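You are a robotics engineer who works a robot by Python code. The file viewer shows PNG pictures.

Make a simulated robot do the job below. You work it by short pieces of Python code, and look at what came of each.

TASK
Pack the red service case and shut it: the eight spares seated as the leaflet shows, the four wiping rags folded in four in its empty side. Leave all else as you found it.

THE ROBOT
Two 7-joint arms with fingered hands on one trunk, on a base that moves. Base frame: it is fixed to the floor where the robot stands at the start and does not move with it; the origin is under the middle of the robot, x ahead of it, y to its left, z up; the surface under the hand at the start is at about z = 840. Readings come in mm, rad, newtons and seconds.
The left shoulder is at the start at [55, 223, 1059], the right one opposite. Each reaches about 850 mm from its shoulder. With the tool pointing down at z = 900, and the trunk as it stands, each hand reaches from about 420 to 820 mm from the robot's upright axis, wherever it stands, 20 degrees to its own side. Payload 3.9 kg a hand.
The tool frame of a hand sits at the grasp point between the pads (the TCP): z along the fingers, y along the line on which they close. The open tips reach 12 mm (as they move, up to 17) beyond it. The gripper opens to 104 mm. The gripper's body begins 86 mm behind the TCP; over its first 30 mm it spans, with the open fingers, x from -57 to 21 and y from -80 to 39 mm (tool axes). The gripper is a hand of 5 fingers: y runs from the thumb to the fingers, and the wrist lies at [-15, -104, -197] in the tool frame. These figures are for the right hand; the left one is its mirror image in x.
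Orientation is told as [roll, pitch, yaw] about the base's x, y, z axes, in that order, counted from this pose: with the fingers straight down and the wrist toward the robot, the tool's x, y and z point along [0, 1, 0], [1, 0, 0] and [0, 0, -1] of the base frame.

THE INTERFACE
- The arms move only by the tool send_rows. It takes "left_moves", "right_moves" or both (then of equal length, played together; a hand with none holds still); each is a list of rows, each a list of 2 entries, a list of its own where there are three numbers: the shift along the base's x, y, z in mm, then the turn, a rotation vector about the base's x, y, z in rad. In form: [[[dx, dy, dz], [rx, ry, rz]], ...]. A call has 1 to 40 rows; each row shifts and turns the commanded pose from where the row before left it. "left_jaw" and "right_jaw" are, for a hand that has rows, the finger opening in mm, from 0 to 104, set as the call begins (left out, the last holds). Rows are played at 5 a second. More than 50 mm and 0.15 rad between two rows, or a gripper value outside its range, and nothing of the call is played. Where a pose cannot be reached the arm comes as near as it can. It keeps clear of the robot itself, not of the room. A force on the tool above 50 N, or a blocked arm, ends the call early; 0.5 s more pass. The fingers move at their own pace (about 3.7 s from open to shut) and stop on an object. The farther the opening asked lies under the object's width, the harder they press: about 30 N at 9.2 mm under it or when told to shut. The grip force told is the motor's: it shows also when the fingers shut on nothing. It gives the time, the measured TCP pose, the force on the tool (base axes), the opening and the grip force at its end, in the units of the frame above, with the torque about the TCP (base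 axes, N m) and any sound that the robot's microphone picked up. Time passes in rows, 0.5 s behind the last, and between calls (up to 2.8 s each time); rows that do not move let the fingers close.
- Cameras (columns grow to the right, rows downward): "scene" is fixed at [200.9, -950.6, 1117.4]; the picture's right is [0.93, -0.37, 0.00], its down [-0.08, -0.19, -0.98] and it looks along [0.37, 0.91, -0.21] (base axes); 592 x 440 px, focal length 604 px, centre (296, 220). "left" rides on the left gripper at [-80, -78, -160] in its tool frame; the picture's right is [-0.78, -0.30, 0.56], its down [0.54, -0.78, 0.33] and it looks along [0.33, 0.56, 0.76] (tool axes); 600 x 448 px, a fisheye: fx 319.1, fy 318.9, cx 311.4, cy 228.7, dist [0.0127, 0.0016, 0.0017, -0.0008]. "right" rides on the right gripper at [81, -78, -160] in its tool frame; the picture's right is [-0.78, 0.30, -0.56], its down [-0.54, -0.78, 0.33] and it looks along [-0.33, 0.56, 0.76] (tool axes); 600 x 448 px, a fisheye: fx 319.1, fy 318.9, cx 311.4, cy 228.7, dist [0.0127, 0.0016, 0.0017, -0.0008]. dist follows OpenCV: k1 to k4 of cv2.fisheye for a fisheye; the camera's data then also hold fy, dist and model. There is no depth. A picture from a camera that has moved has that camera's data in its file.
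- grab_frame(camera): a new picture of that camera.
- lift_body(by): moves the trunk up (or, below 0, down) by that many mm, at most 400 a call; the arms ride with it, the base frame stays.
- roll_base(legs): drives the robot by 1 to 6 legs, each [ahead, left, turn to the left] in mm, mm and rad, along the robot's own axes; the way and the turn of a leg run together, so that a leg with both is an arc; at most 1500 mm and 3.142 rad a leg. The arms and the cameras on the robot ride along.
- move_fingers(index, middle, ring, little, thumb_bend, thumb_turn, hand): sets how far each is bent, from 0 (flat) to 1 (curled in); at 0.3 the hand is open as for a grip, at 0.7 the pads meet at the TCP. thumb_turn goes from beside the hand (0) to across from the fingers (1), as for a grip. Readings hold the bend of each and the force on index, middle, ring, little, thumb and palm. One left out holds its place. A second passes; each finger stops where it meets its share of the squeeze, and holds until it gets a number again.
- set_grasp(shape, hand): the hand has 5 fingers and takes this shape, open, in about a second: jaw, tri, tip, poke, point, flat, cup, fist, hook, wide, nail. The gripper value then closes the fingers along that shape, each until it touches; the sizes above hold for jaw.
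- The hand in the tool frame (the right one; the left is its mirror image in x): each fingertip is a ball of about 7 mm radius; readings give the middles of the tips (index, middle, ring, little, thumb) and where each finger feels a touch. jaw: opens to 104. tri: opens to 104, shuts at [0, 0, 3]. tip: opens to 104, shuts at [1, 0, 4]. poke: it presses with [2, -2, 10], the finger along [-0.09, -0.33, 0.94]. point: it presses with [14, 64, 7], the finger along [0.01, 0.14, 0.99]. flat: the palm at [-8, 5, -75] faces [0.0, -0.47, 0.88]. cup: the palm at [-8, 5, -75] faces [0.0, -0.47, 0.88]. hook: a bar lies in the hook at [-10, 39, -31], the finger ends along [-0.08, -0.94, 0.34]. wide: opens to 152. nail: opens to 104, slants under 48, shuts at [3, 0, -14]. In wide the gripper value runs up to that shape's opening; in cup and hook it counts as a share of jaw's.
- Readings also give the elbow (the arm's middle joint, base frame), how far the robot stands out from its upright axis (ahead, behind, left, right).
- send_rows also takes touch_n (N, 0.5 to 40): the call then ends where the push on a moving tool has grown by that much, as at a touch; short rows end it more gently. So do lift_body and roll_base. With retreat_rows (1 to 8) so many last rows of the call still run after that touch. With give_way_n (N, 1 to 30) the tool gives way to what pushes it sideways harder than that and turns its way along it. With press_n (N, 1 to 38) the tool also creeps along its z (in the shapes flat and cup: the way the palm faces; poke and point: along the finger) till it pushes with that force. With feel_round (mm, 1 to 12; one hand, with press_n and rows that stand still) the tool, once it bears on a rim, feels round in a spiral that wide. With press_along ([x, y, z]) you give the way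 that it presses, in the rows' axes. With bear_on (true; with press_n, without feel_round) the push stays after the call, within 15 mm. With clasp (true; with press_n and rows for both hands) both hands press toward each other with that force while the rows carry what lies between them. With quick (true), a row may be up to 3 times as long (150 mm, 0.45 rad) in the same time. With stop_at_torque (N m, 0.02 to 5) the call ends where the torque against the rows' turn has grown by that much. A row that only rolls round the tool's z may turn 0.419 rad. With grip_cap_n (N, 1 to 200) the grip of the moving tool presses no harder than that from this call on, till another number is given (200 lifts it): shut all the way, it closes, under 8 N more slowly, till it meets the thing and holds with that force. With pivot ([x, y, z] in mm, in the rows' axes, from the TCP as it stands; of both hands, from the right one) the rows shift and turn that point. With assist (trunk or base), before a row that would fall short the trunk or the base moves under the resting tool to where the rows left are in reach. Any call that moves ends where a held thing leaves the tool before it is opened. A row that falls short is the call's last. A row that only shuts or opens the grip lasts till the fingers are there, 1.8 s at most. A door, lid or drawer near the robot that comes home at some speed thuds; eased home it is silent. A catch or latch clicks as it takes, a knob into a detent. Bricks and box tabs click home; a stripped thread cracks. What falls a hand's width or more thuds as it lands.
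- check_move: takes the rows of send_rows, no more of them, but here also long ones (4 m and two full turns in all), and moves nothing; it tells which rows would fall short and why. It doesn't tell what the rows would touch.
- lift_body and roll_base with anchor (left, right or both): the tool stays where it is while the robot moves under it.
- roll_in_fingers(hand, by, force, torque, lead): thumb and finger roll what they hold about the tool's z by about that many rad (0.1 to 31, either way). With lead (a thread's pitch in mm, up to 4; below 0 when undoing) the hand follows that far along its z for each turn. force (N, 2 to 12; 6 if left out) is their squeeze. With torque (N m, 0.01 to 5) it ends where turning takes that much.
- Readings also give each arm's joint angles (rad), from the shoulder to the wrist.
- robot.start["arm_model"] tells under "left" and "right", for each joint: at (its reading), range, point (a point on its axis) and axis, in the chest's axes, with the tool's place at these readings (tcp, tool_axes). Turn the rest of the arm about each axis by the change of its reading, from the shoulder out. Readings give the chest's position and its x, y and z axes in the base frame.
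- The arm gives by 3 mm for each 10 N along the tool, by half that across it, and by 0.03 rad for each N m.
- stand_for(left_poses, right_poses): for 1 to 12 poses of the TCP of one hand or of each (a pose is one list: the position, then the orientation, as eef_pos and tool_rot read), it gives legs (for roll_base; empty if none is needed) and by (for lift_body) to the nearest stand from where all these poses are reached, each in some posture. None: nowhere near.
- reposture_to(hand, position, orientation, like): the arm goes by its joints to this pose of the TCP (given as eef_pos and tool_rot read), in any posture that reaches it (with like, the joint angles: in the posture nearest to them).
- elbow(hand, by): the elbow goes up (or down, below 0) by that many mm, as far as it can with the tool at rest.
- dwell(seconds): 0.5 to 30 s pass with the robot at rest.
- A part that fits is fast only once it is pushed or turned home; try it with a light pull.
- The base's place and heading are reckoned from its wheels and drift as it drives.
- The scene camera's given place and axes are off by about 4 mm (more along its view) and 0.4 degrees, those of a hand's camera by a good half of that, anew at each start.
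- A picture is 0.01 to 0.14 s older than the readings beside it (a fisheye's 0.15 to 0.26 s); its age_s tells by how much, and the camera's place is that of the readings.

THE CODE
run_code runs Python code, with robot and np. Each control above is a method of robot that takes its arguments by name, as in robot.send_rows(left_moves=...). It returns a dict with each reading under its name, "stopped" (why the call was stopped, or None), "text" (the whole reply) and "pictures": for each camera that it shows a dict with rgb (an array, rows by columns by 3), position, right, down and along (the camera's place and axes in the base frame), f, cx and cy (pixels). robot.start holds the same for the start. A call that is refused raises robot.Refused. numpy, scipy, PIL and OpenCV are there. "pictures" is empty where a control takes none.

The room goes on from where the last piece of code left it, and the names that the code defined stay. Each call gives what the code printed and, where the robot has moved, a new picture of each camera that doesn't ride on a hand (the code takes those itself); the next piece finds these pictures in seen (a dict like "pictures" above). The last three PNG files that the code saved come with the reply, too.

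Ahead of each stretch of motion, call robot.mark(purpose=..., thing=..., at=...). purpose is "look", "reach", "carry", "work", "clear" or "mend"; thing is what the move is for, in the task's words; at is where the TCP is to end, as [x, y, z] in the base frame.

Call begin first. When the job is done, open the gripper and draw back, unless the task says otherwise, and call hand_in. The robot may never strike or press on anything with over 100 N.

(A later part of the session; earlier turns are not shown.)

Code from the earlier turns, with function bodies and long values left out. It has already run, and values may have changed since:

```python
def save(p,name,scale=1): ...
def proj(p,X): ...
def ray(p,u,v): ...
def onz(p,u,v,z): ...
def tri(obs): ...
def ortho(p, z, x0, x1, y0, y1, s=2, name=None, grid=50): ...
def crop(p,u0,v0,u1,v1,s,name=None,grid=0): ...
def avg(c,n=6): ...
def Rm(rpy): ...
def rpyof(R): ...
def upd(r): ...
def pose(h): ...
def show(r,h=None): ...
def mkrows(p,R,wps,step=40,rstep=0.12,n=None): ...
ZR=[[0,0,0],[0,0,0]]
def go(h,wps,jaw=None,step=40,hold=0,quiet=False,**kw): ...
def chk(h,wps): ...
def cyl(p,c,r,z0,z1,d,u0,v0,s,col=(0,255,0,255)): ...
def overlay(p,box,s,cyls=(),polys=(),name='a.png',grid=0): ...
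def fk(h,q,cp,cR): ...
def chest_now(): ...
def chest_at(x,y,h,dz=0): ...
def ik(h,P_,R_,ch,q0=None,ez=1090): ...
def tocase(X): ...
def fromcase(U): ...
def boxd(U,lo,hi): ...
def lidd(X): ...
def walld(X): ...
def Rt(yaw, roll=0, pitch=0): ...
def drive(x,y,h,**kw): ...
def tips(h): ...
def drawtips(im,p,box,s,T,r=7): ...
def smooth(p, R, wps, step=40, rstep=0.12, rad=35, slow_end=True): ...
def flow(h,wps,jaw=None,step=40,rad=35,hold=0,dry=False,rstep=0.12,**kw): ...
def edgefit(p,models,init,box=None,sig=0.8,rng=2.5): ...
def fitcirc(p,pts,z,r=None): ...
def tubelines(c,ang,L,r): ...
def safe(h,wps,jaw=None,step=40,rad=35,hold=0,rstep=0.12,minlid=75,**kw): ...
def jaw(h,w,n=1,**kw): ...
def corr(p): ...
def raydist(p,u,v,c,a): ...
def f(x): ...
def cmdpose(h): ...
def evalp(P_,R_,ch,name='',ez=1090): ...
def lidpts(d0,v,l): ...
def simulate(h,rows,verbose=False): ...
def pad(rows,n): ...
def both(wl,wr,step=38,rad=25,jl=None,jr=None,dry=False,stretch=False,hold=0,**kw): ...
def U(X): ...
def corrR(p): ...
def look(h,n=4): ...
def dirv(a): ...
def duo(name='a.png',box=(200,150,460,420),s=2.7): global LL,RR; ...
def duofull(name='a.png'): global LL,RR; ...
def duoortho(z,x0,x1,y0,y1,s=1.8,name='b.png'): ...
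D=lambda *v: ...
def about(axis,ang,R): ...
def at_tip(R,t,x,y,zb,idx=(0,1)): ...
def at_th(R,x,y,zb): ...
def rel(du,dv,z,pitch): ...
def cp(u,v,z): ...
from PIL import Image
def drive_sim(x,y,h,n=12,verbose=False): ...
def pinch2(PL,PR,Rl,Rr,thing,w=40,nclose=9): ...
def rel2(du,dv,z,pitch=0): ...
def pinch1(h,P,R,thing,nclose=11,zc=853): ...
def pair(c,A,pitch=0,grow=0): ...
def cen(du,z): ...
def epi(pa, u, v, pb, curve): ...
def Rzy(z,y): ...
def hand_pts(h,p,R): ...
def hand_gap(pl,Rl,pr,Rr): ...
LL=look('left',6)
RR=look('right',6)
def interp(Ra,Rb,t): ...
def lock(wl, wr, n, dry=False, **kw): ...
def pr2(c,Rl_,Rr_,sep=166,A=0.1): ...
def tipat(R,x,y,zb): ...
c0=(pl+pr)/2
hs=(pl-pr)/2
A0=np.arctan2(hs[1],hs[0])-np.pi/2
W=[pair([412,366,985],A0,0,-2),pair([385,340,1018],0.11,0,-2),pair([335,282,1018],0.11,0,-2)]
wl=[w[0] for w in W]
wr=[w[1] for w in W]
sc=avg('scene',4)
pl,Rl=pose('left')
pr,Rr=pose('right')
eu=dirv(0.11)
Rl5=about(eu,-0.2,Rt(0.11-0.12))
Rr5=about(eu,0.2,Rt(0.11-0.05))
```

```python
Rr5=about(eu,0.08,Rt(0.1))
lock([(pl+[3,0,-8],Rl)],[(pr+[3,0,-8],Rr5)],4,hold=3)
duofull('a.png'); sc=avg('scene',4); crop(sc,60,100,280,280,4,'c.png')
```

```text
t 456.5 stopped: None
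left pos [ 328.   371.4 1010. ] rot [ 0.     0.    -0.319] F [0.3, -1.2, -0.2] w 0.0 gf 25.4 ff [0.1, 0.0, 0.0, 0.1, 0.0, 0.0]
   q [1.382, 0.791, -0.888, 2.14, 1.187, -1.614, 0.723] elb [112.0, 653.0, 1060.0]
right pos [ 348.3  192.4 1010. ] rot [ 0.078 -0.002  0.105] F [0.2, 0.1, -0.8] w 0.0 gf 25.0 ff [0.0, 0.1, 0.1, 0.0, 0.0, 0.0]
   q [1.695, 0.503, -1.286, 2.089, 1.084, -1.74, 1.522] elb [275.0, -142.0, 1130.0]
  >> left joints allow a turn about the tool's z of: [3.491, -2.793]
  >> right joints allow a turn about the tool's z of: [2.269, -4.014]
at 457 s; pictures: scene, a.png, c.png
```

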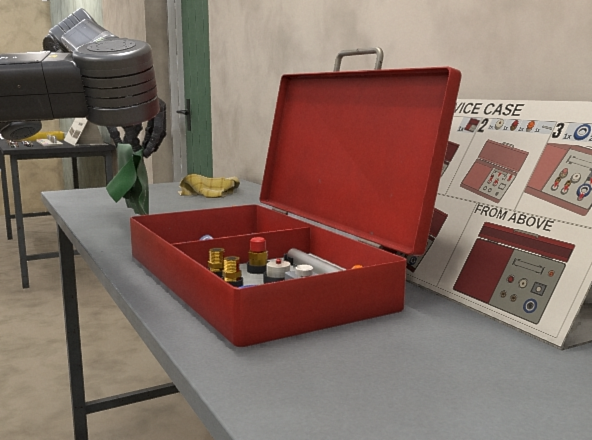

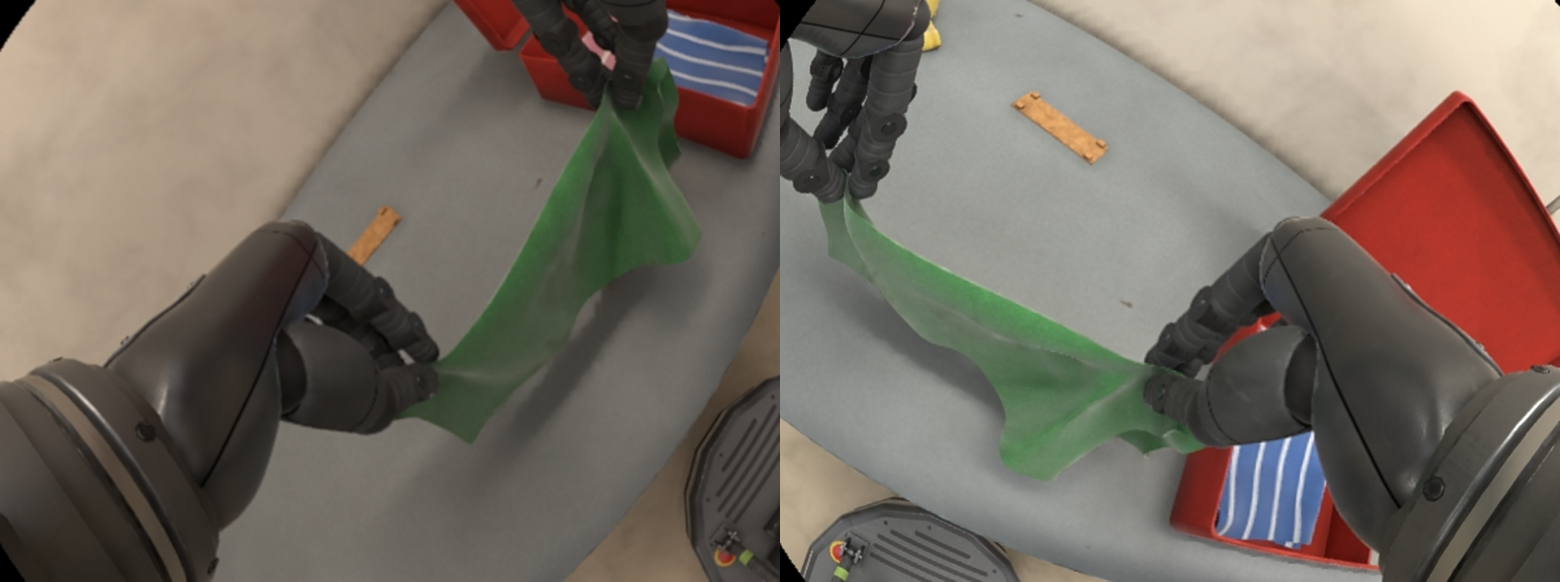

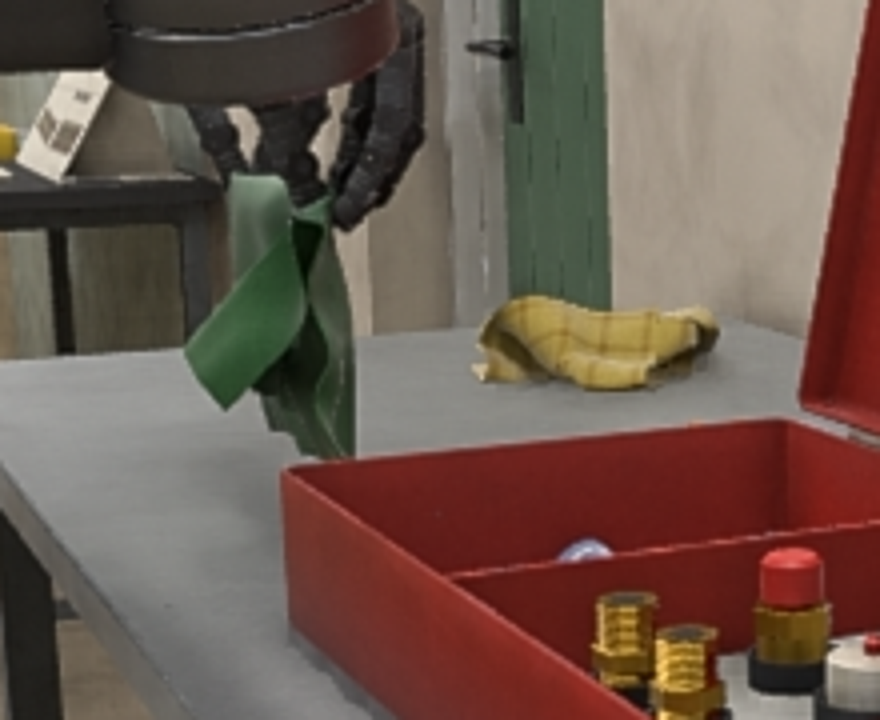

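```python
import inspect
print(pose('left'), pose('right'))
duofull('a.png')
p=robot.grab_frame(camera='scene')
print(p.keys() if hasattr(p,'keys') else p)
```

```text
(array([ 328.15,  371.46, 1010.03]), array([[ 3.12381937e-01,  9.49956405e-01,  5.94807288e-04],
       [ 9.49955244e-01, -3.12382487e-01,  1.48869140e-03],
       [ 1.59999931e-03,  9.99999998e-05, -9.99998715e-01]])) (array([ 348.1 ,  192.22, 1009.95]), array([[-1.03248253e-01,  9.94627653e-01, -7.45850193e-03],
       [ 9.91456135e-01,  1.03514207e-01,  7.93696469e-02],
       [ 7.97153065e-02,  7.99999915e-04, -9.96817350e-01]]))
dict_keys(['stopped', 'text', 'taken', 'pictures'])
at 457 s; pictures: a.png
```

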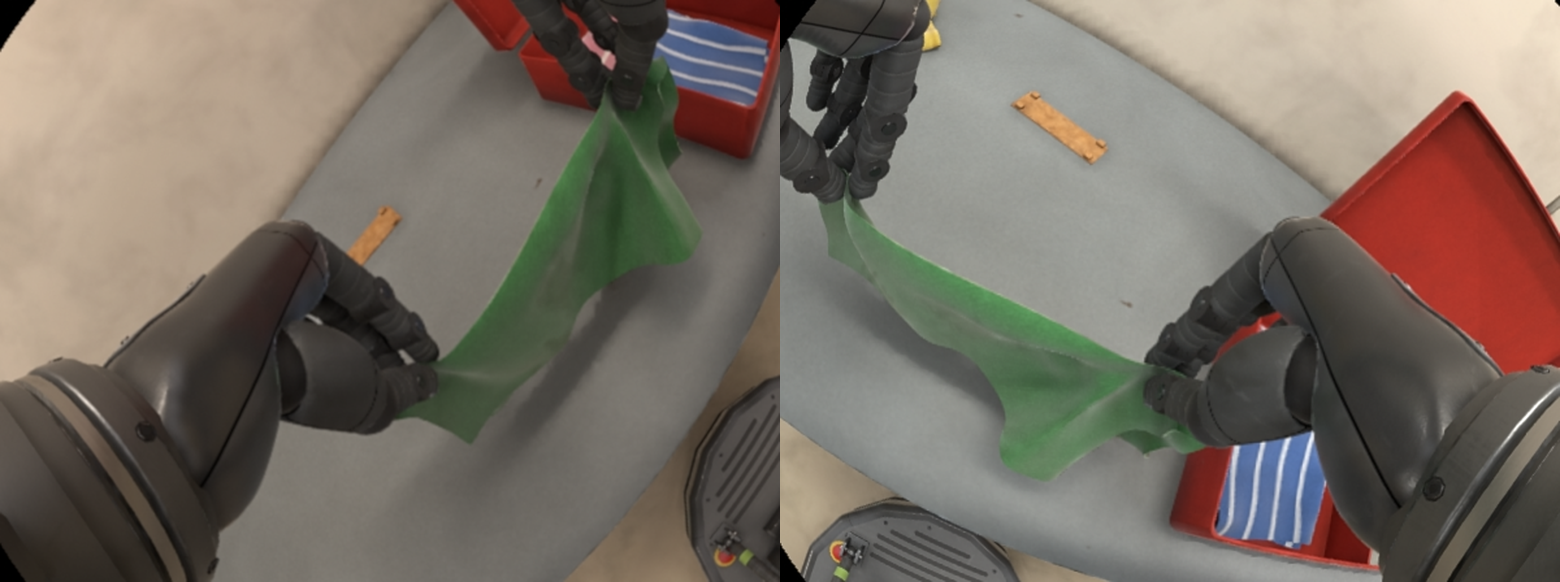

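```python
S=avg('scene',4)
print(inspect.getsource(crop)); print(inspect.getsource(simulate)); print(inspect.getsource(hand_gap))
save(S,'s.png') if False else None
Image.fromarray(S['rgb'].astype(np.uint8)).resize((1184,880),Image.LANCZOS).save('s.png')
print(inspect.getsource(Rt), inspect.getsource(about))
```

```text
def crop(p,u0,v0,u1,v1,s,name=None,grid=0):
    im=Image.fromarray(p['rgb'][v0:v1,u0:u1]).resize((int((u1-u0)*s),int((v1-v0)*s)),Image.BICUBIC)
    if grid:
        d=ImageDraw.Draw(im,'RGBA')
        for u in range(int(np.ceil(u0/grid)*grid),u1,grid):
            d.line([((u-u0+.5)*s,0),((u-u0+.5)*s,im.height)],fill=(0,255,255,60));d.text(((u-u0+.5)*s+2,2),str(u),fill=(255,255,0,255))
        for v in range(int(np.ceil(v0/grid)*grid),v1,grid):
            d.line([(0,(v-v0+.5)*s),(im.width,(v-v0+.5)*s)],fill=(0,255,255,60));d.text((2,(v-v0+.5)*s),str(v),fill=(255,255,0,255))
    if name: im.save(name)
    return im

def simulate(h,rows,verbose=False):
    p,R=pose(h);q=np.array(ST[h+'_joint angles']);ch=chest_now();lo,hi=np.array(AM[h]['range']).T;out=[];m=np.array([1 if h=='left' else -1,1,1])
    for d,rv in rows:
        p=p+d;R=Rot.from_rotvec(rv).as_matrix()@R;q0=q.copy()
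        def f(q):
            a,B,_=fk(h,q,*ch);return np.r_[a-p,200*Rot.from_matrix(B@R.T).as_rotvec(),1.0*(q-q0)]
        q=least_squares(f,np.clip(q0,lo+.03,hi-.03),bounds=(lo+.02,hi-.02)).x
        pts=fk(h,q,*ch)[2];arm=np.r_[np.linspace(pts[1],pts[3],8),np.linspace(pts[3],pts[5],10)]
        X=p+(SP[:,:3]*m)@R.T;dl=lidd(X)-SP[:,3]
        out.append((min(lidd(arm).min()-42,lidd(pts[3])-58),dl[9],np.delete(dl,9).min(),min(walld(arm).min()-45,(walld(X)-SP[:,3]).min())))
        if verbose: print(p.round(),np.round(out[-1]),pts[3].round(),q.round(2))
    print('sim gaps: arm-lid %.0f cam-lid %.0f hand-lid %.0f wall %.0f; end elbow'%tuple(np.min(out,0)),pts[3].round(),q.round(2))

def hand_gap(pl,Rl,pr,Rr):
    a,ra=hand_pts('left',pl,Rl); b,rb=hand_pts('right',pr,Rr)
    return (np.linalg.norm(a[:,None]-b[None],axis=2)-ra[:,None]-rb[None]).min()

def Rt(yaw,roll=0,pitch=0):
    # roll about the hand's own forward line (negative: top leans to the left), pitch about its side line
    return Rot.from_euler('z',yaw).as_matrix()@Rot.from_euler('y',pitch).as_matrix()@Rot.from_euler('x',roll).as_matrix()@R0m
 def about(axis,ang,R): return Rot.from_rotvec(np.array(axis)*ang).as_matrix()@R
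at 457 s; pictures: s.png
```

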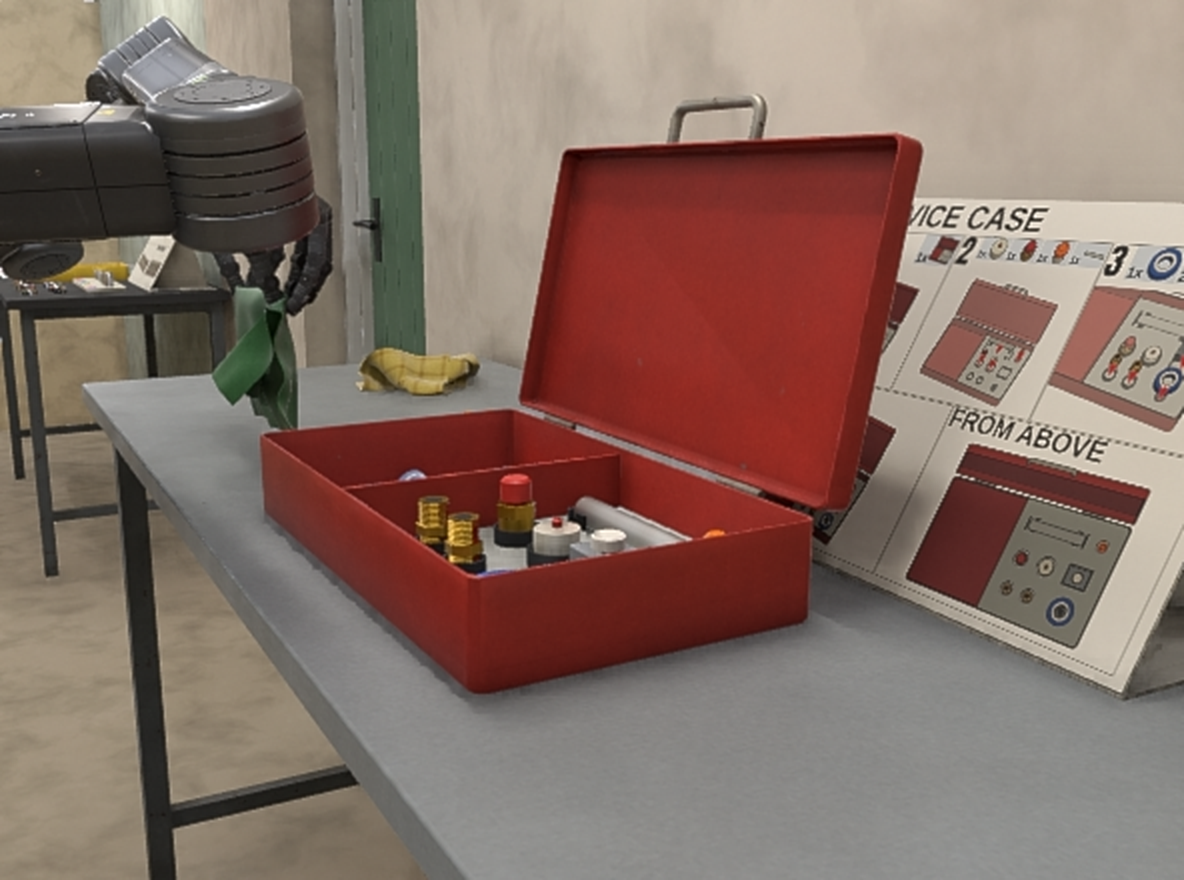

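```python
pl,Rl=pose('left'); pr,Rr=pose('right')
eu=dirv(0.11); ev=dirv(0.11+np.pi/2)
Rr2=Rt(0.35)
def W(du,z,pitch,Rr_=Rr2,Rl_=None):
    Rl_=Rl if Rl_ is None else Rl_
    return (np.r_[(pl+eu*du)[:2],z],about(ev,pitch,Rl_)),(np.r_[(pr+eu*du)[:2],z],about(ev,pitch,Rr_))
ws=[W(8,985,0),W(42,960,0.0),W(100,938,0.04),W(142,902,0.08),W(175,868,0.12)]
for a,b in ws: print(a[0].round(),b[0].round(),round(hand_gap(*a,*b)))
lock([w[0] for w in ws],[w[1] for w in ws],[3,3,4,4,4],dry=True)
```

```text
[336. 372. 985.] [356. 193. 985.] 27
[370. 376. 960.] [390. 197. 960.] 27
[428. 382. 938.] [447. 203. 938.] 27
[469. 387. 902.] [489. 208. 902.] 27
[502. 391. 868.] [522. 211. 868.] 27
18 ok
sim gaps: arm-lid 321 cam-lid 258 hand-lid 244 wall 248; end elbow [ 168.  577. 1015.] [ 1.29  0.49 -1.04  1.29  1.07 -1.26  0.24]
sim gaps: arm-lid 105 cam-lid 189 hand-lid 49 wall 248; end elbow [ 285.  -87. 1065.] [ 1.49  0.34 -1.41  1.27  1.06 -1.2   0.76]
at 457 s; pictures: scene
```

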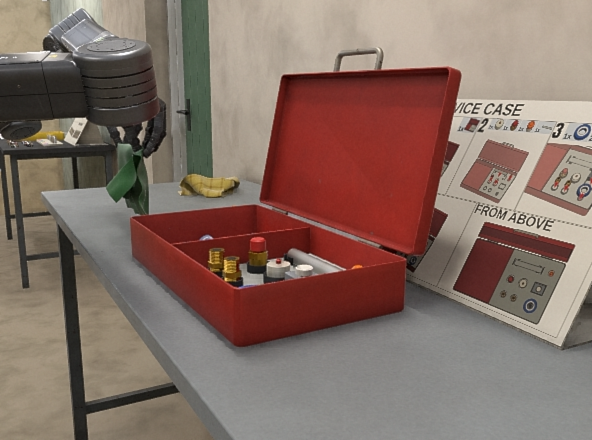

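```python
Rr2=Rt(0.45)
ws=[W(8,985,0,Rr2),W(42,960,0.0,Rr2),W(100,938,0.04,Rr2),W(142,902,0.08,Rr2),W(172,870,0.12,Rr2)]
robot.mark(purpose='work',thing='green wiping rag (first fold: lay down)',at=list(map(float,ws[-1][0][0])))
lock([w[0] for w in ws],[w[1] for w in ws],[3,3,4,4,4],hold=1)
duofull('a.png'); duoortho(846,300,560,120,470,1.8,'b.png')
```

```text
t 461.1 stopped: None
left pos [498.6 389.9 870.3] rot [-0.045  0.106 -0.325] F [0.5, -1.9, -0.1] w 0.0 gf 25.0 ff [0.1, 0.0, 0.1, 0.0, 0.1, 0.0]
   q [1.278, 0.499, -1.019, 1.333, 1.058, -1.283, 0.251] elb [165.0, 579.0, 1012.0]
right pos [519.1 211.1 869.8] rot [0.042 0.11  0.454] F [0.2, 1.1, -0.4] w 0.0 gf 24.7 ff [0.1, 0.1, 0.0, 0.1, 0.0, 0.1]
   q [1.485, 0.363, -1.389, 1.297, 1.098, -1.173, 0.651] elb [283.0, -97.0, 1062.0]
  >> left joints allow a turn about the tool's z of: [1.047, -1.92]
  >> right joints allow a turn about the tool's z of: [1.571, -1.222]
at 461 s; pictures: scene, a.png, b.png
```

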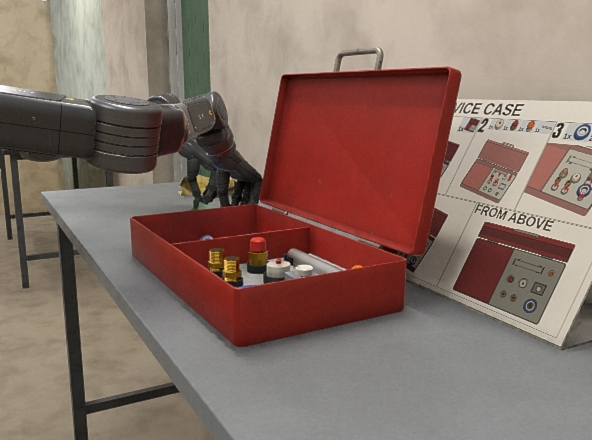

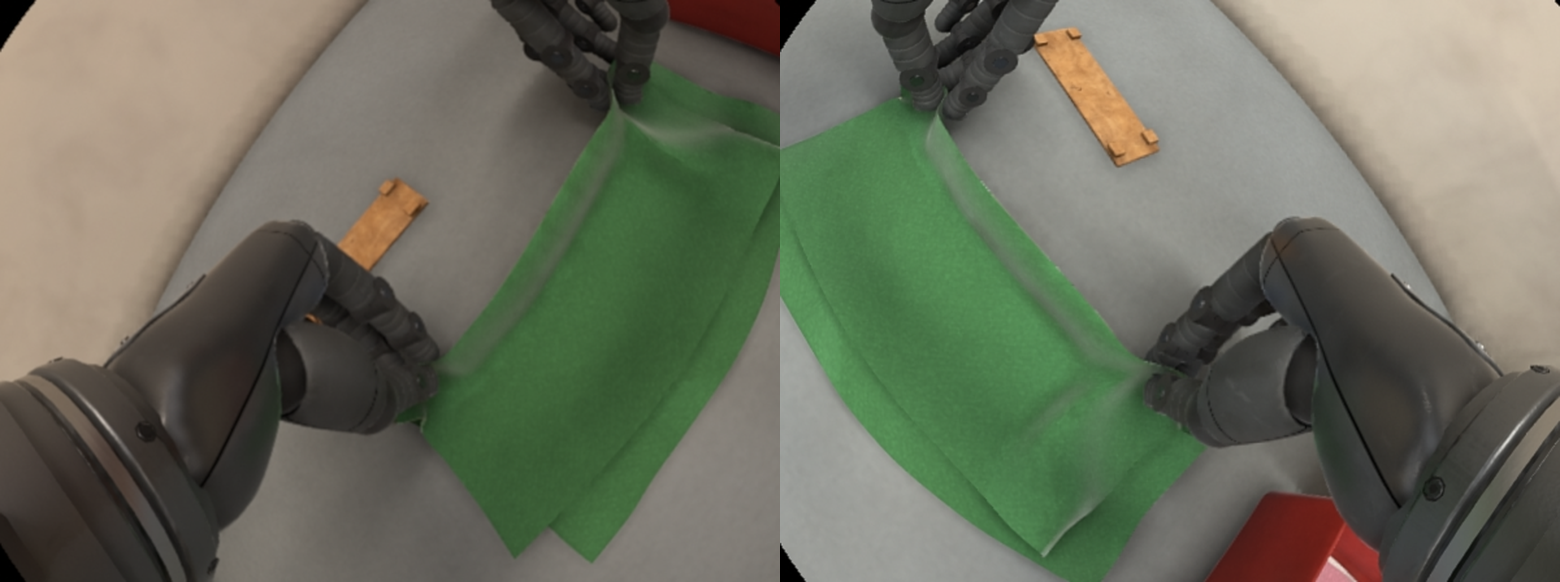

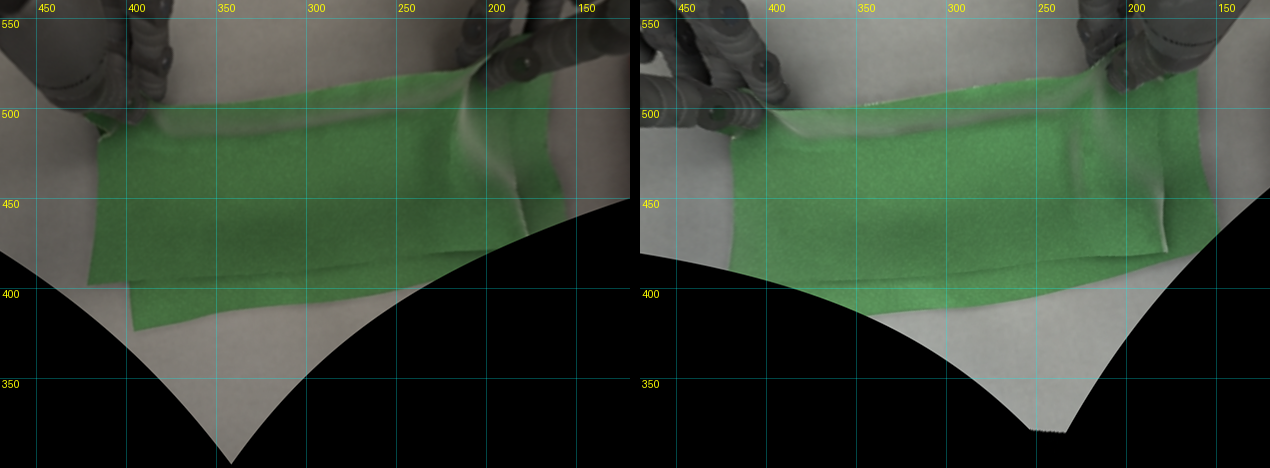

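```python
a=crop(RR,150,240,380,448,3.6); b=crop(LL,430,20,600,200,4.16)
im=Image.new('RGB',(a.width+b.width,max(a.height,b.height))); im.paste(a,(0,0)); im.paste(b,(a.width,0))
from PIL import ImageEnhance, ImageOps
ImageOps.autocontrast(im,cutoff=1).save('a.png')
```

```text
at 461 s; pictures: a.png
```

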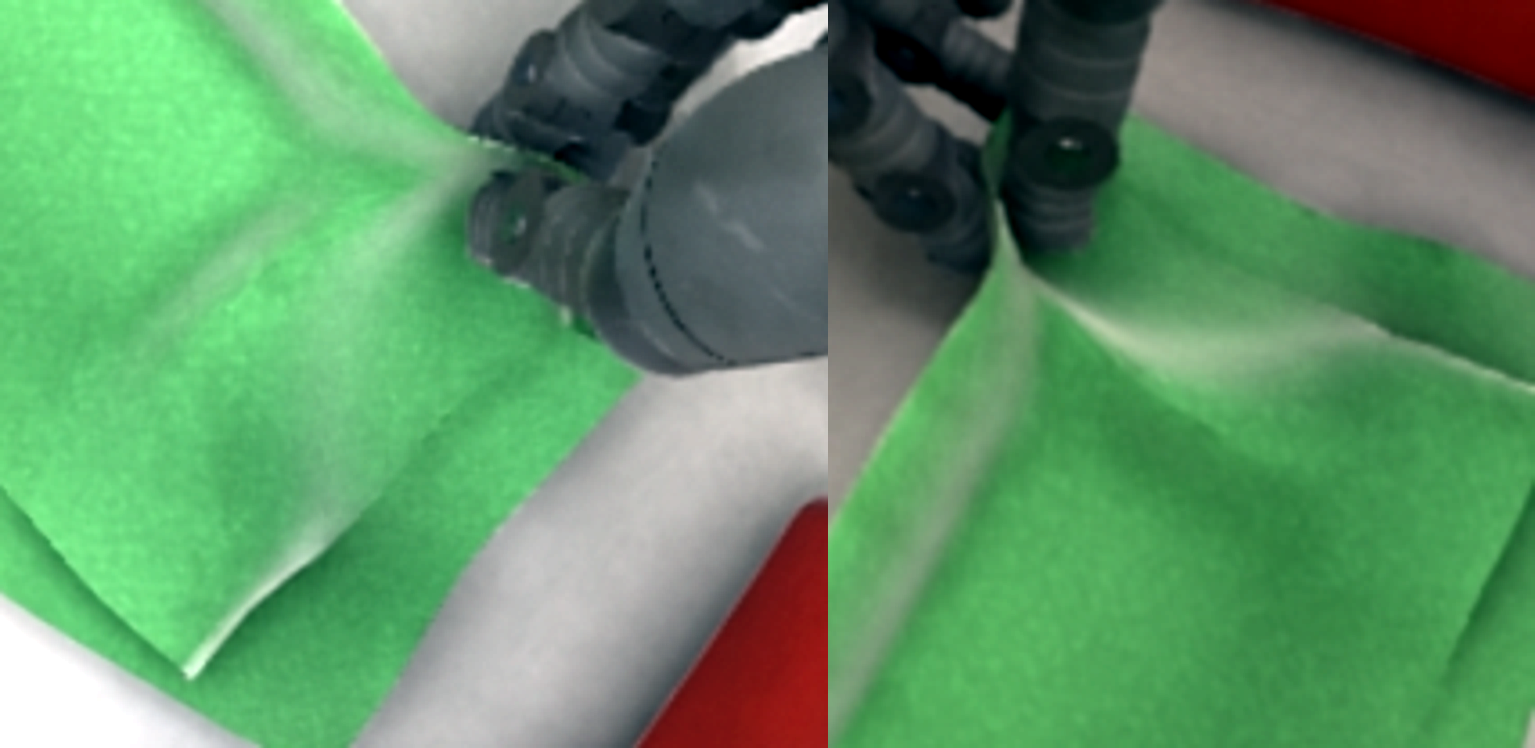

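```python
pl,Rl=pose('left'); pr,Rr=pose('right')
robot.mark(purpose='clear',thing='green wiping rag',at=[float(pl[0]+12),float(pl[1]+2),868.])
d=(eu*3).tolist()
rows=[[[d[0],d[1],-1.0],[0,0,0]]]*4+[ZR]*2
r=upd(robot.send_rows(left_moves=rows,right_moves=rows,left_jaw=50,right_jaw=50)); show(r)
pl,Rl=pose('left'); pr,Rr=pose('right')
wl=[(pl+[4,2,35],Rl),(np.array([470,470,975.]),Rt(-0.35))]
wr=[(pr+[4,0,35],Rr),(np.array([480,235,950.]),Rt(1.0)),(np.array([455,280,945.]),Rt(1.69))]
both(wl,wr,dry=True)
print(hand_gap(*wl[-1],*wr[-1]))
```

```text
t 463.0 stopped: None
left pos [511.2 391.8 865.1] rot [-0.045  0.106 -0.325] F [0.3, -0.8, -0.2] w 49.8 gf 0.2 ff [0.0, 0.0, 0.1, 0.0, 0.0, 0.0]
   q [1.299, 0.475, -1.044, 1.258, 1.075, -1.25, 0.218] elb [171.0, 572.0, 1017.0]
right pos [531.2 212.6 866.1] rot [0.042 0.11  0.454] F [0.3, 0.1, -0.7] w 50.0 gf 0.0 ff [0.1, 0.0, 0.0, 0.0, 0.2, 0.1]
   q [1.482, 0.335, -1.386, 1.227, 1.107, -1.154, 0.607] elb [284.0, -88.0, 1061.0]
  >> left joints allow a turn about the tool's z of: [1.047, -1.92]
  >> right joints allow a turn about the tool's z of: [1.396, -1.047]
12 rows ok
sim gaps: arm-lid 325 cam-lid 261 hand-lid 249 wall 237; end elbow [ 127.  642. 1052.] [ 1.37  0.73 -0.92  1.51  1.2  -1.36  0.16]
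sim gaps: arm-lid 93 cam-lid 182 hand-lid 52 wall 237; end elbow [ 291.  -47. 1074.] [ 1.52  0.21 -1.17  1.08  1.7  -1.34 -0.76]
109.59623980873872
at 463 s; pictures: scene
```

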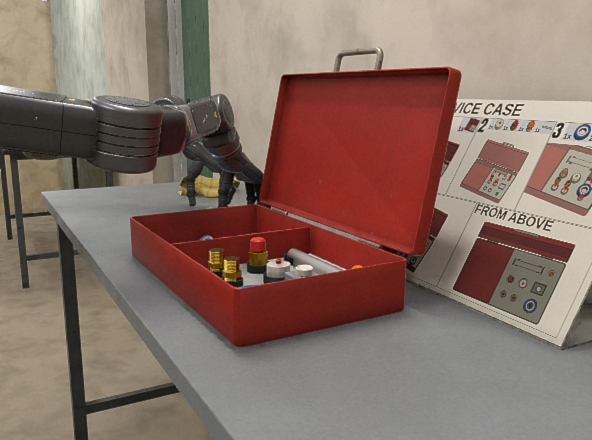

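```python
robot.mark(purpose='reach',thing='green wiping rag (second fold)',at=[455.,280.,945.])
both(wl,wr,stretch=True,hold=1)
duofull('a.png'); duoortho(846,340,570,120,470,1.8,'b.png')
```

```text
t 465.9 stopped: None
left pos [469.5 470.4 975.3] rot [-0.002 -0.002 -0.351] F [0.2, -0.7, 0.0] w 49.8 gf 0.2 ff [0.0, 0.0, 0.0, 0.1, 0.0, 0.0]
   q [1.363, 0.731, -0.901, 1.518, 1.194, -1.37, 0.159] elb [125.0, 640.0, 1051.0]
right pos [454.7 280.4 944.8] rot [0.003 0.005 1.688] F [0.4, 0.0, -0.7] w 50.0 gf 0.1 ff [0.1, 0.0, 0.0, 0.0, 0.1, 0.0]
   q [1.529, 0.213, -1.194, 1.084, 1.717, -1.333, -0.747] elb [290.0, -49.0, 1078.0]
  >> left joints allow a turn about the tool's z of: [1.396, -2.618]
  >> right joints allow a turn about the tool's z of: [2.967, -0.524]
at 466 s; pictures: scene, a.png, b.png
```

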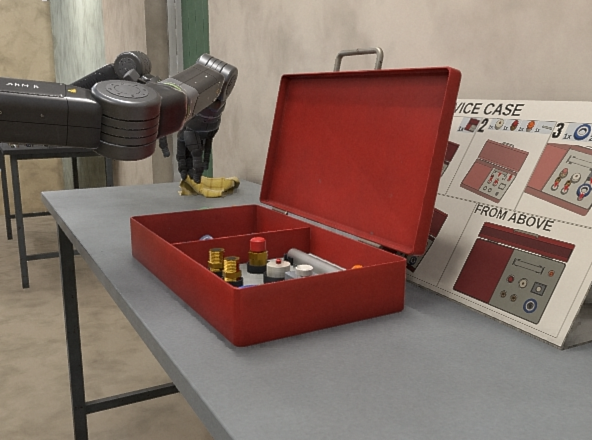

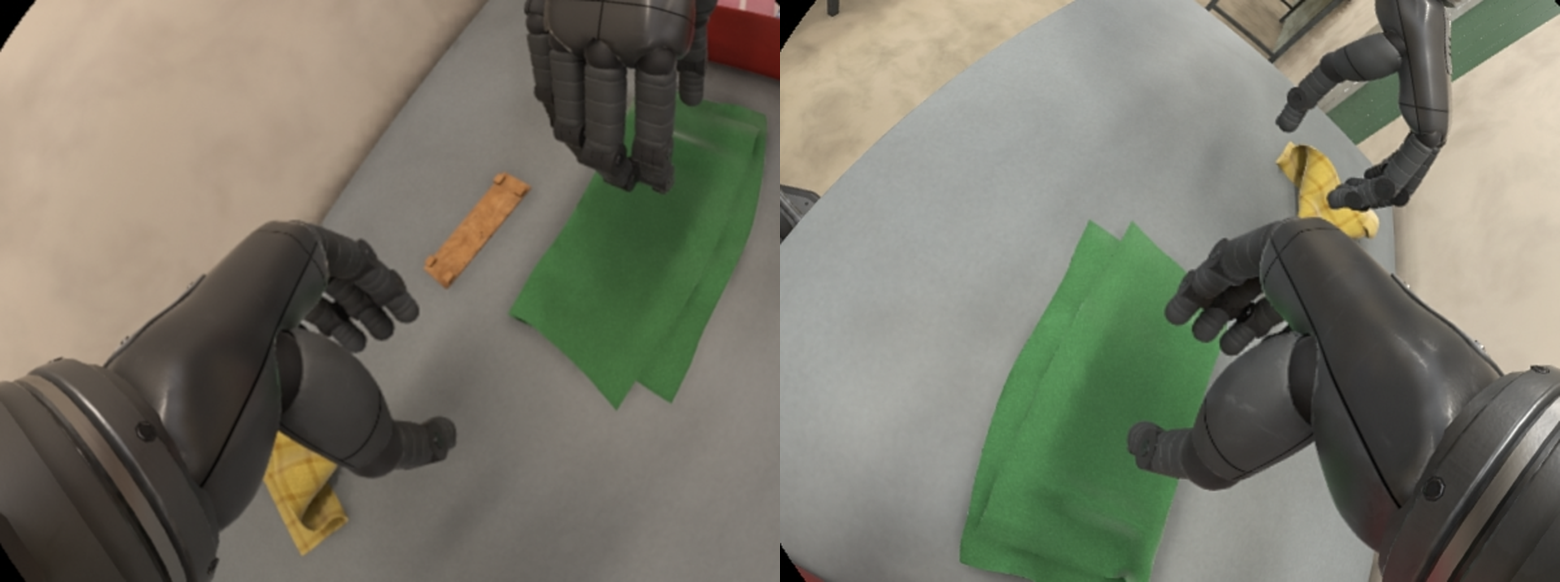

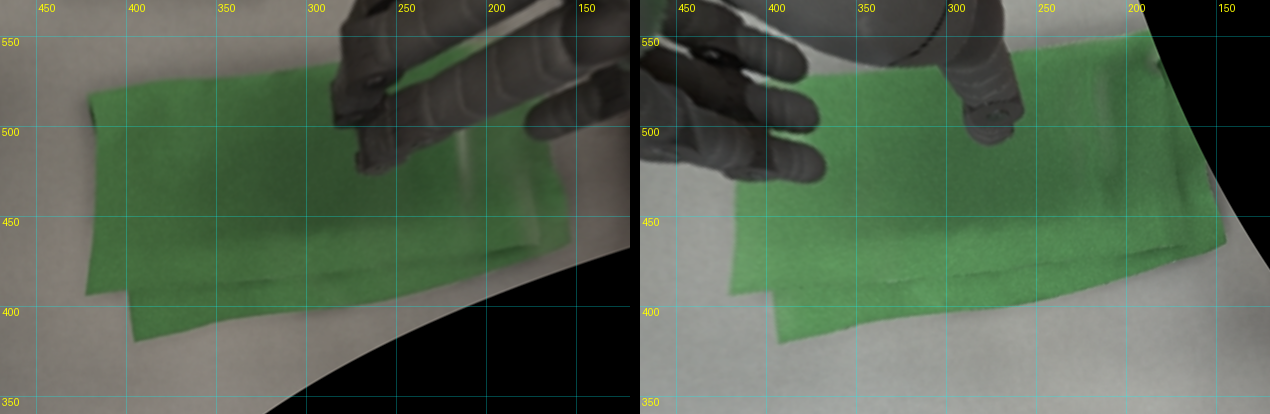

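```python
P=np.array([468,297.5,853]); R=Rt(0.155+np.pi/2)
robot.mark(purpose='reach',thing='green wiping rag (second fold)',at=P.tolist())
flow('right',[(np.r_[P[:2],905],R),(np.r_[P[:2],864],R)],jaw=52,step=22,rad=10)
r=upd(robot.send_rows(right_moves=[D(0,0,-5),D(0,0,-3)]+[ZR]*3,press_n=5)); show(r,'right')
if abs(r['right_eef_pos'][2]-854)<3.5:
    robot.mark(purpose='work',thing='green wiping rag (pinch)',at=list(map(float,pose('right')[0])))
    r=upd(robot.send_rows(right_moves=[ZR]*11,right_jaw=0,grip_cap_n=25,press_n=5)); show(r,'right')
print(tips('right'))
duofull('a.png')
```

```text
t 467.1 stopped: None
right pos [467.4 298.5 863.7] rot [ 0.002 -0.005  1.728] F [0.3, -0.2, -0.7] w 52.0 gf 0.1 ff [0.0, 0.0, 0.1, 0.0, 0.0, 0.0]
   q [1.422, 0.124, -1.23, 0.908, 1.705, -1.246, -0.937] elb [284.0, -20.0, 1043.0]
  >> right joints allow a turn about the tool's z of: [2.793, -0.349]
t 468.3 stopped: None
right pos [466.5 298.6 853. ] rot [-0.002 -0.007  1.728] F [0.4, -0.3, 7.8] w 52.2 gf 0.0 ff [0.0, 0.1, 0.1, 0.0, 0.0, 0.0]
   q [1.403, 0.12, -1.229, 0.901, 1.695, -1.232, -0.951] elb [282.0, -20.0, 1037.0]
  >> right joints allow a turn about the tool's z of: [2.793, -0.349]
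t 473.0 stopped: None
right pos [466.9 298.3 854.3] rot [ 0.    -0.007  1.728] F [0.3, -0.1, 4.9] w 0.0 gf 24.6 ff [0.0, 0.1, 0.0, 0.1, 0.0, 0.0]
   q [1.405, 0.12, -1.227, 0.899, 1.695, -1.237, -0.951] elb [282.0, -19.0, 1037.0]
  >> right joints allow a turn about the tool's z of: [2.793, -0.349]
[[459.96695004 301.7975     848.63163939]
 [480.09127634 303.86593675 849.72391251]
 [494.28886324 302.44463022 853.49861961]
 [507.86862154 306.83724616 866.01441323]
 [468.0787636  287.66982423 851.92515696]]
at 473 s; pictures: scene, a.png
```

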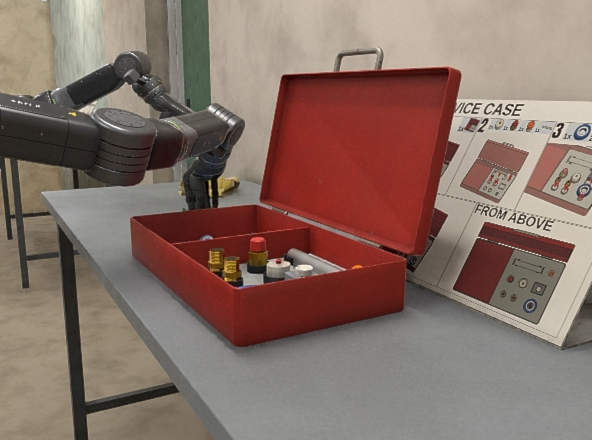

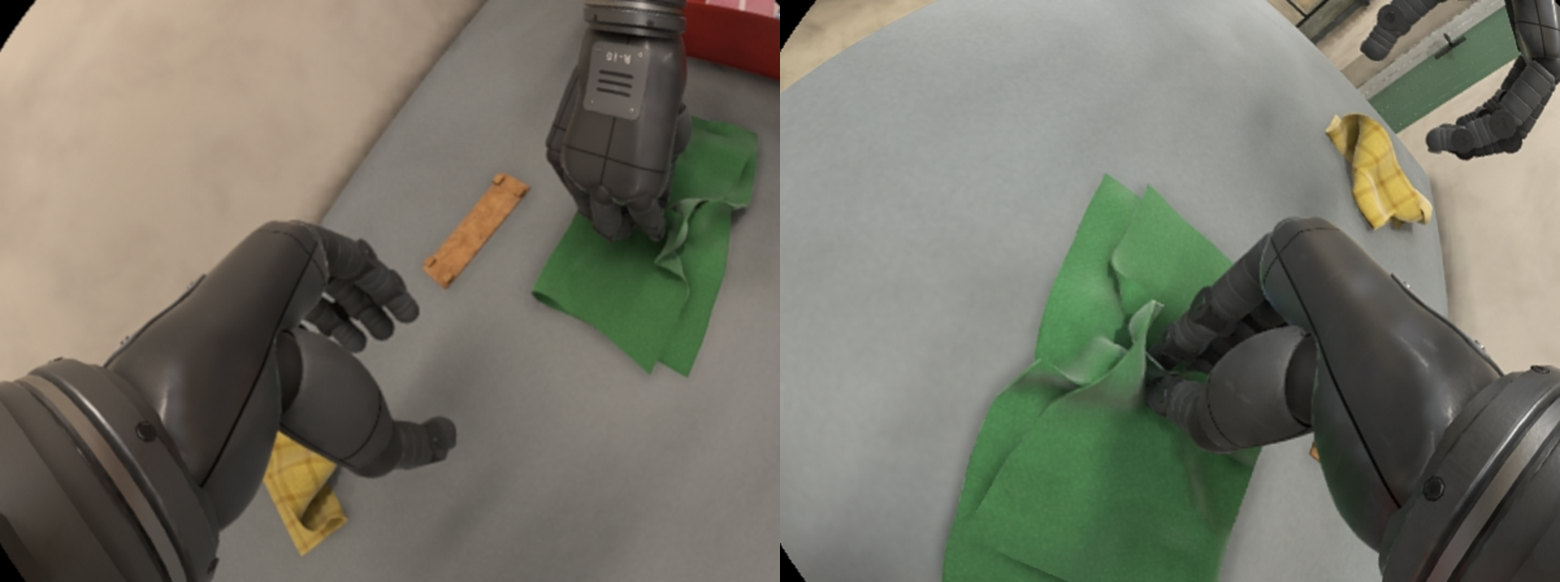

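```python
p,R=pose('right')
robot.mark(purpose='carry',thing='green wiping rag',at=[float(p[0]),float(p[1]),1015.])
r=upd(robot.send_rows(right_moves=[D(0,0,8),D(0,0,12),D(0,0,15),D(0,0,15)]+[ZR])); show(r,'right')
duofull('a.png')
```

```text
t 474.4 stopped: None
right pos [466.7 298.1 902.1] rot [ 0.    -0.005  1.728] F [0.0, -0.2, -1.0] w 0.0 gf 24.7 ff [0.0, 0.0, 0.0, 0.0, 0.0, 0.0]
   q [1.471, 0.129, -1.192, 0.932, 1.702, -1.304, -0.89] elb [287.0, -22.0, 1059.0]
  >> right joints allow a turn about the tool's z of: [2.793, -0.349]
at 474 s; pictures: scene, a.png
```

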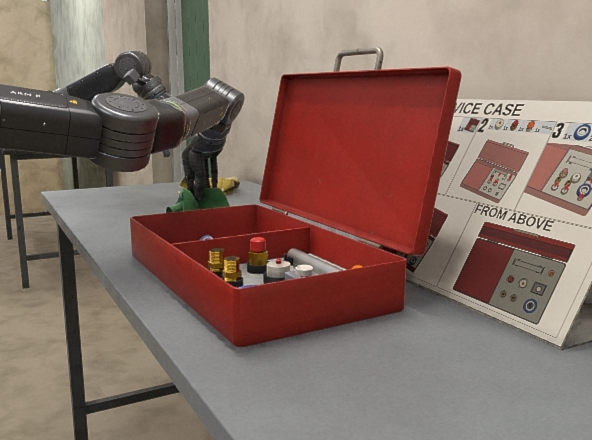

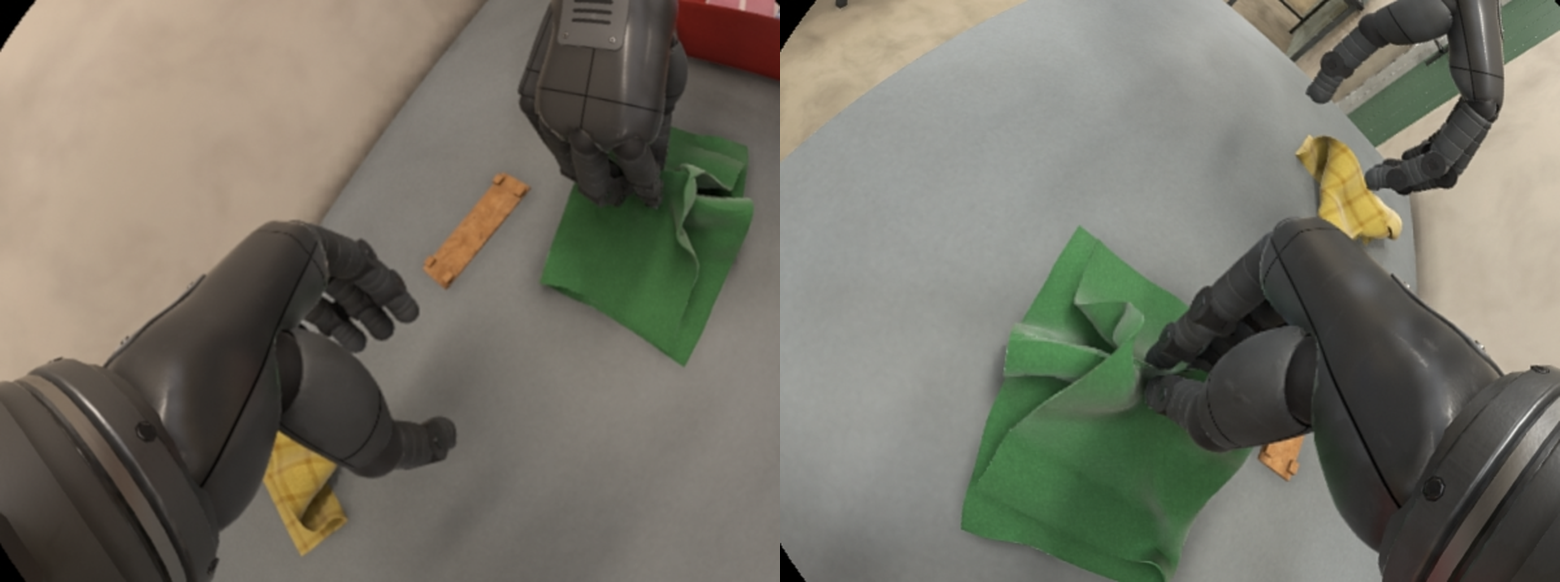

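```python
r=upd(robot.send_rows(right_moves=[D(0,-1,20),D(0,-2,25),D(0,-3,25),D(0,-3,25),D(0,-3,18)]+[ZR]*2)); show(r,'right')
duofull('a.png')
S=avg('scene',3); crop(S,120,80,300,260,5,'b.png')
```

```text
t 476.0 stopped: None
right pos [ 467.3  286.3 1015.5] rot [ 0.002 -0.007  1.728] F [0.2, -0.2, -0.8] w 0.0 gf 25.3 ff [0.0, 0.0, 0.1, 0.0, 0.0, 0.1]
   q [1.658, 0.127, -1.136, 0.897, 1.775, -1.461, -0.82] elb [292.0, -21.0, 1121.0]
  >> right joints allow a turn about the tool's z of: [2.793, -0.349]
at 477 s; pictures: scene, a.png, b.png
```

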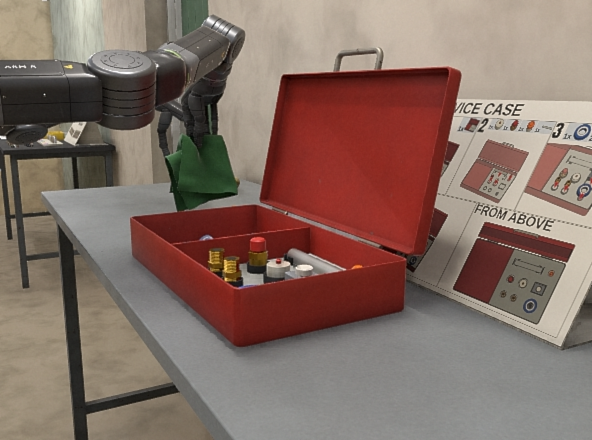

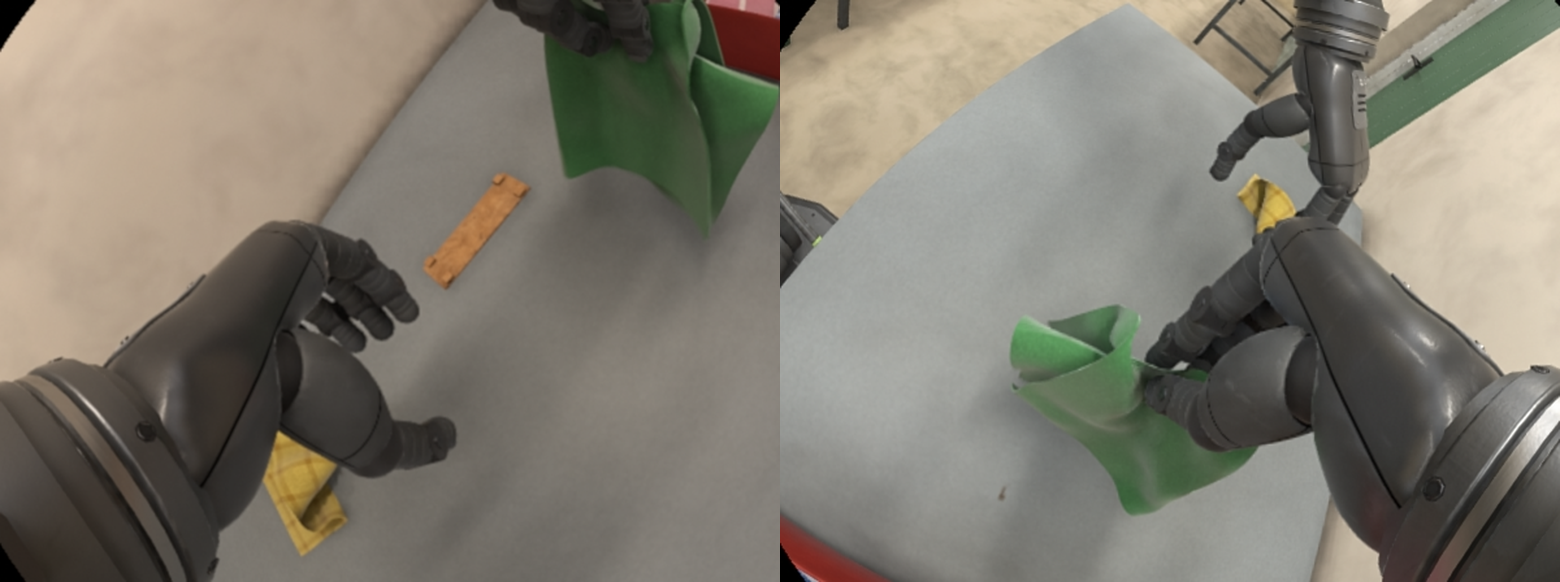

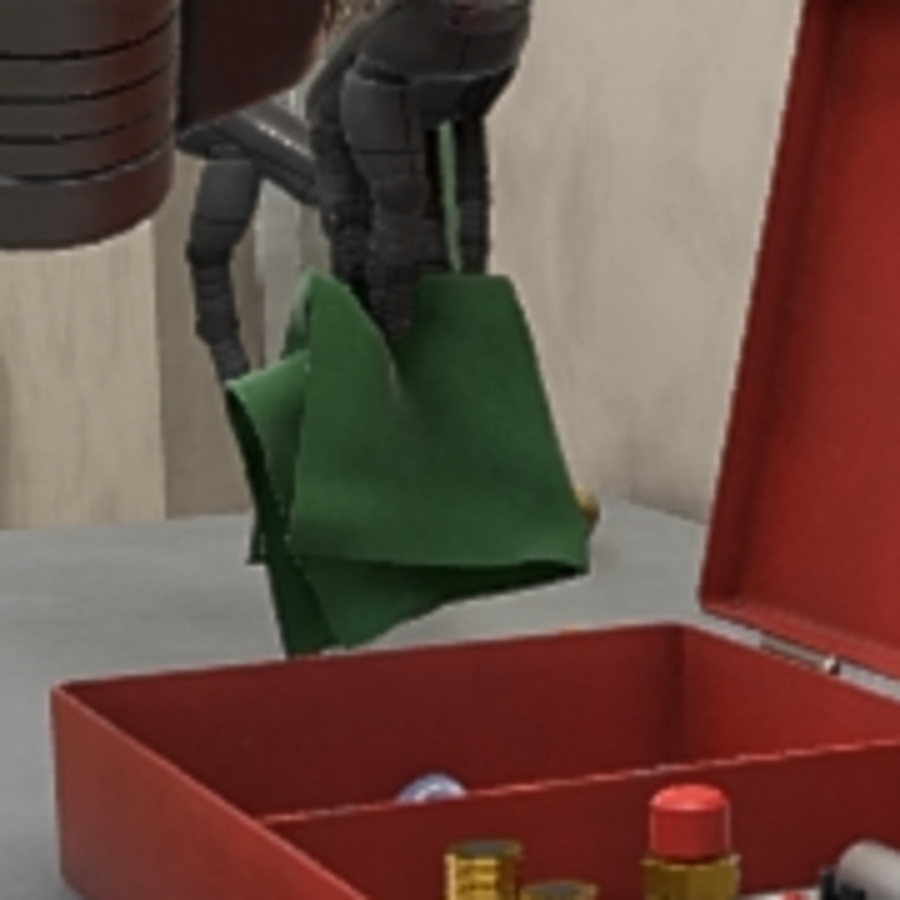

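```python
u=-86; Rc=Rt(0.125+np.pi/2)
wps=[(cp(u,55,1003),Rc),(cp(u,-15,975),Rc),(cp(u,-68,942),Rc),(cp(u,-110,910),Rc),(cp(u,-138,888),Rc)]
print([w[0].round() for w in wps])
flow('right',wps,step=22,rad=20,dry=True)
```

```text
[array([ 458.,  150., 1003.]), array([467.,  81., 975.]), array([473.,  28., 942.]), array([478., -14., 910.]), array([482., -41., 888.])]
sim gaps: arm-lid 73 cam-lid 181 hand-lid 44 wall 291; end elbow [ 222. -230. 1048.] [ 1.34  0.81 -1.05  1.12  1.87 -1.55 -1.3 ]
17 every row is in reach
at 477 s; pictures: scene
```

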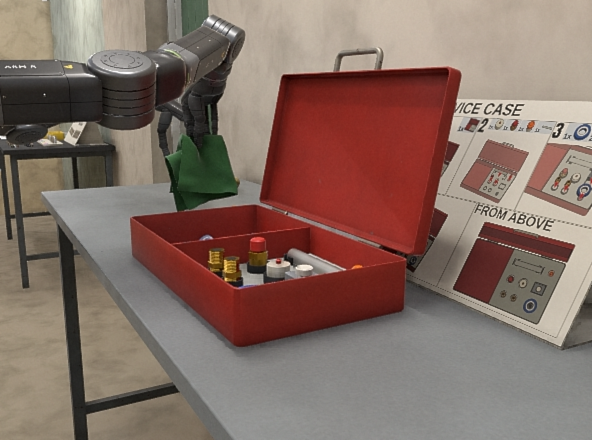

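```python
robot.mark(purpose='carry',thing='green wiping rag (into the case)',at=wps[-1][0].tolist())
flow('right',wps,step=22,rad=20,hold=1)
duofull('a.png')
```

```text
t 481.7 stopped: None
right pos [479.3 -41.4 888.2] rot [0.003 0.002 1.7  ] F [0.2, 0.1, -0.6] w 0.0 gf 25.0 ff [0.1, 0.0, 0.1, 0.0, 0.0, 0.1]
   q [1.332, 0.81, -1.04, 1.14, 1.864, -1.557, -1.283] elb [220.0, -234.0, 1046.0]
  >> right joints allow a turn about the tool's z of: [4.189, -1.571]
at 482 s; pictures: scene, a.png
```

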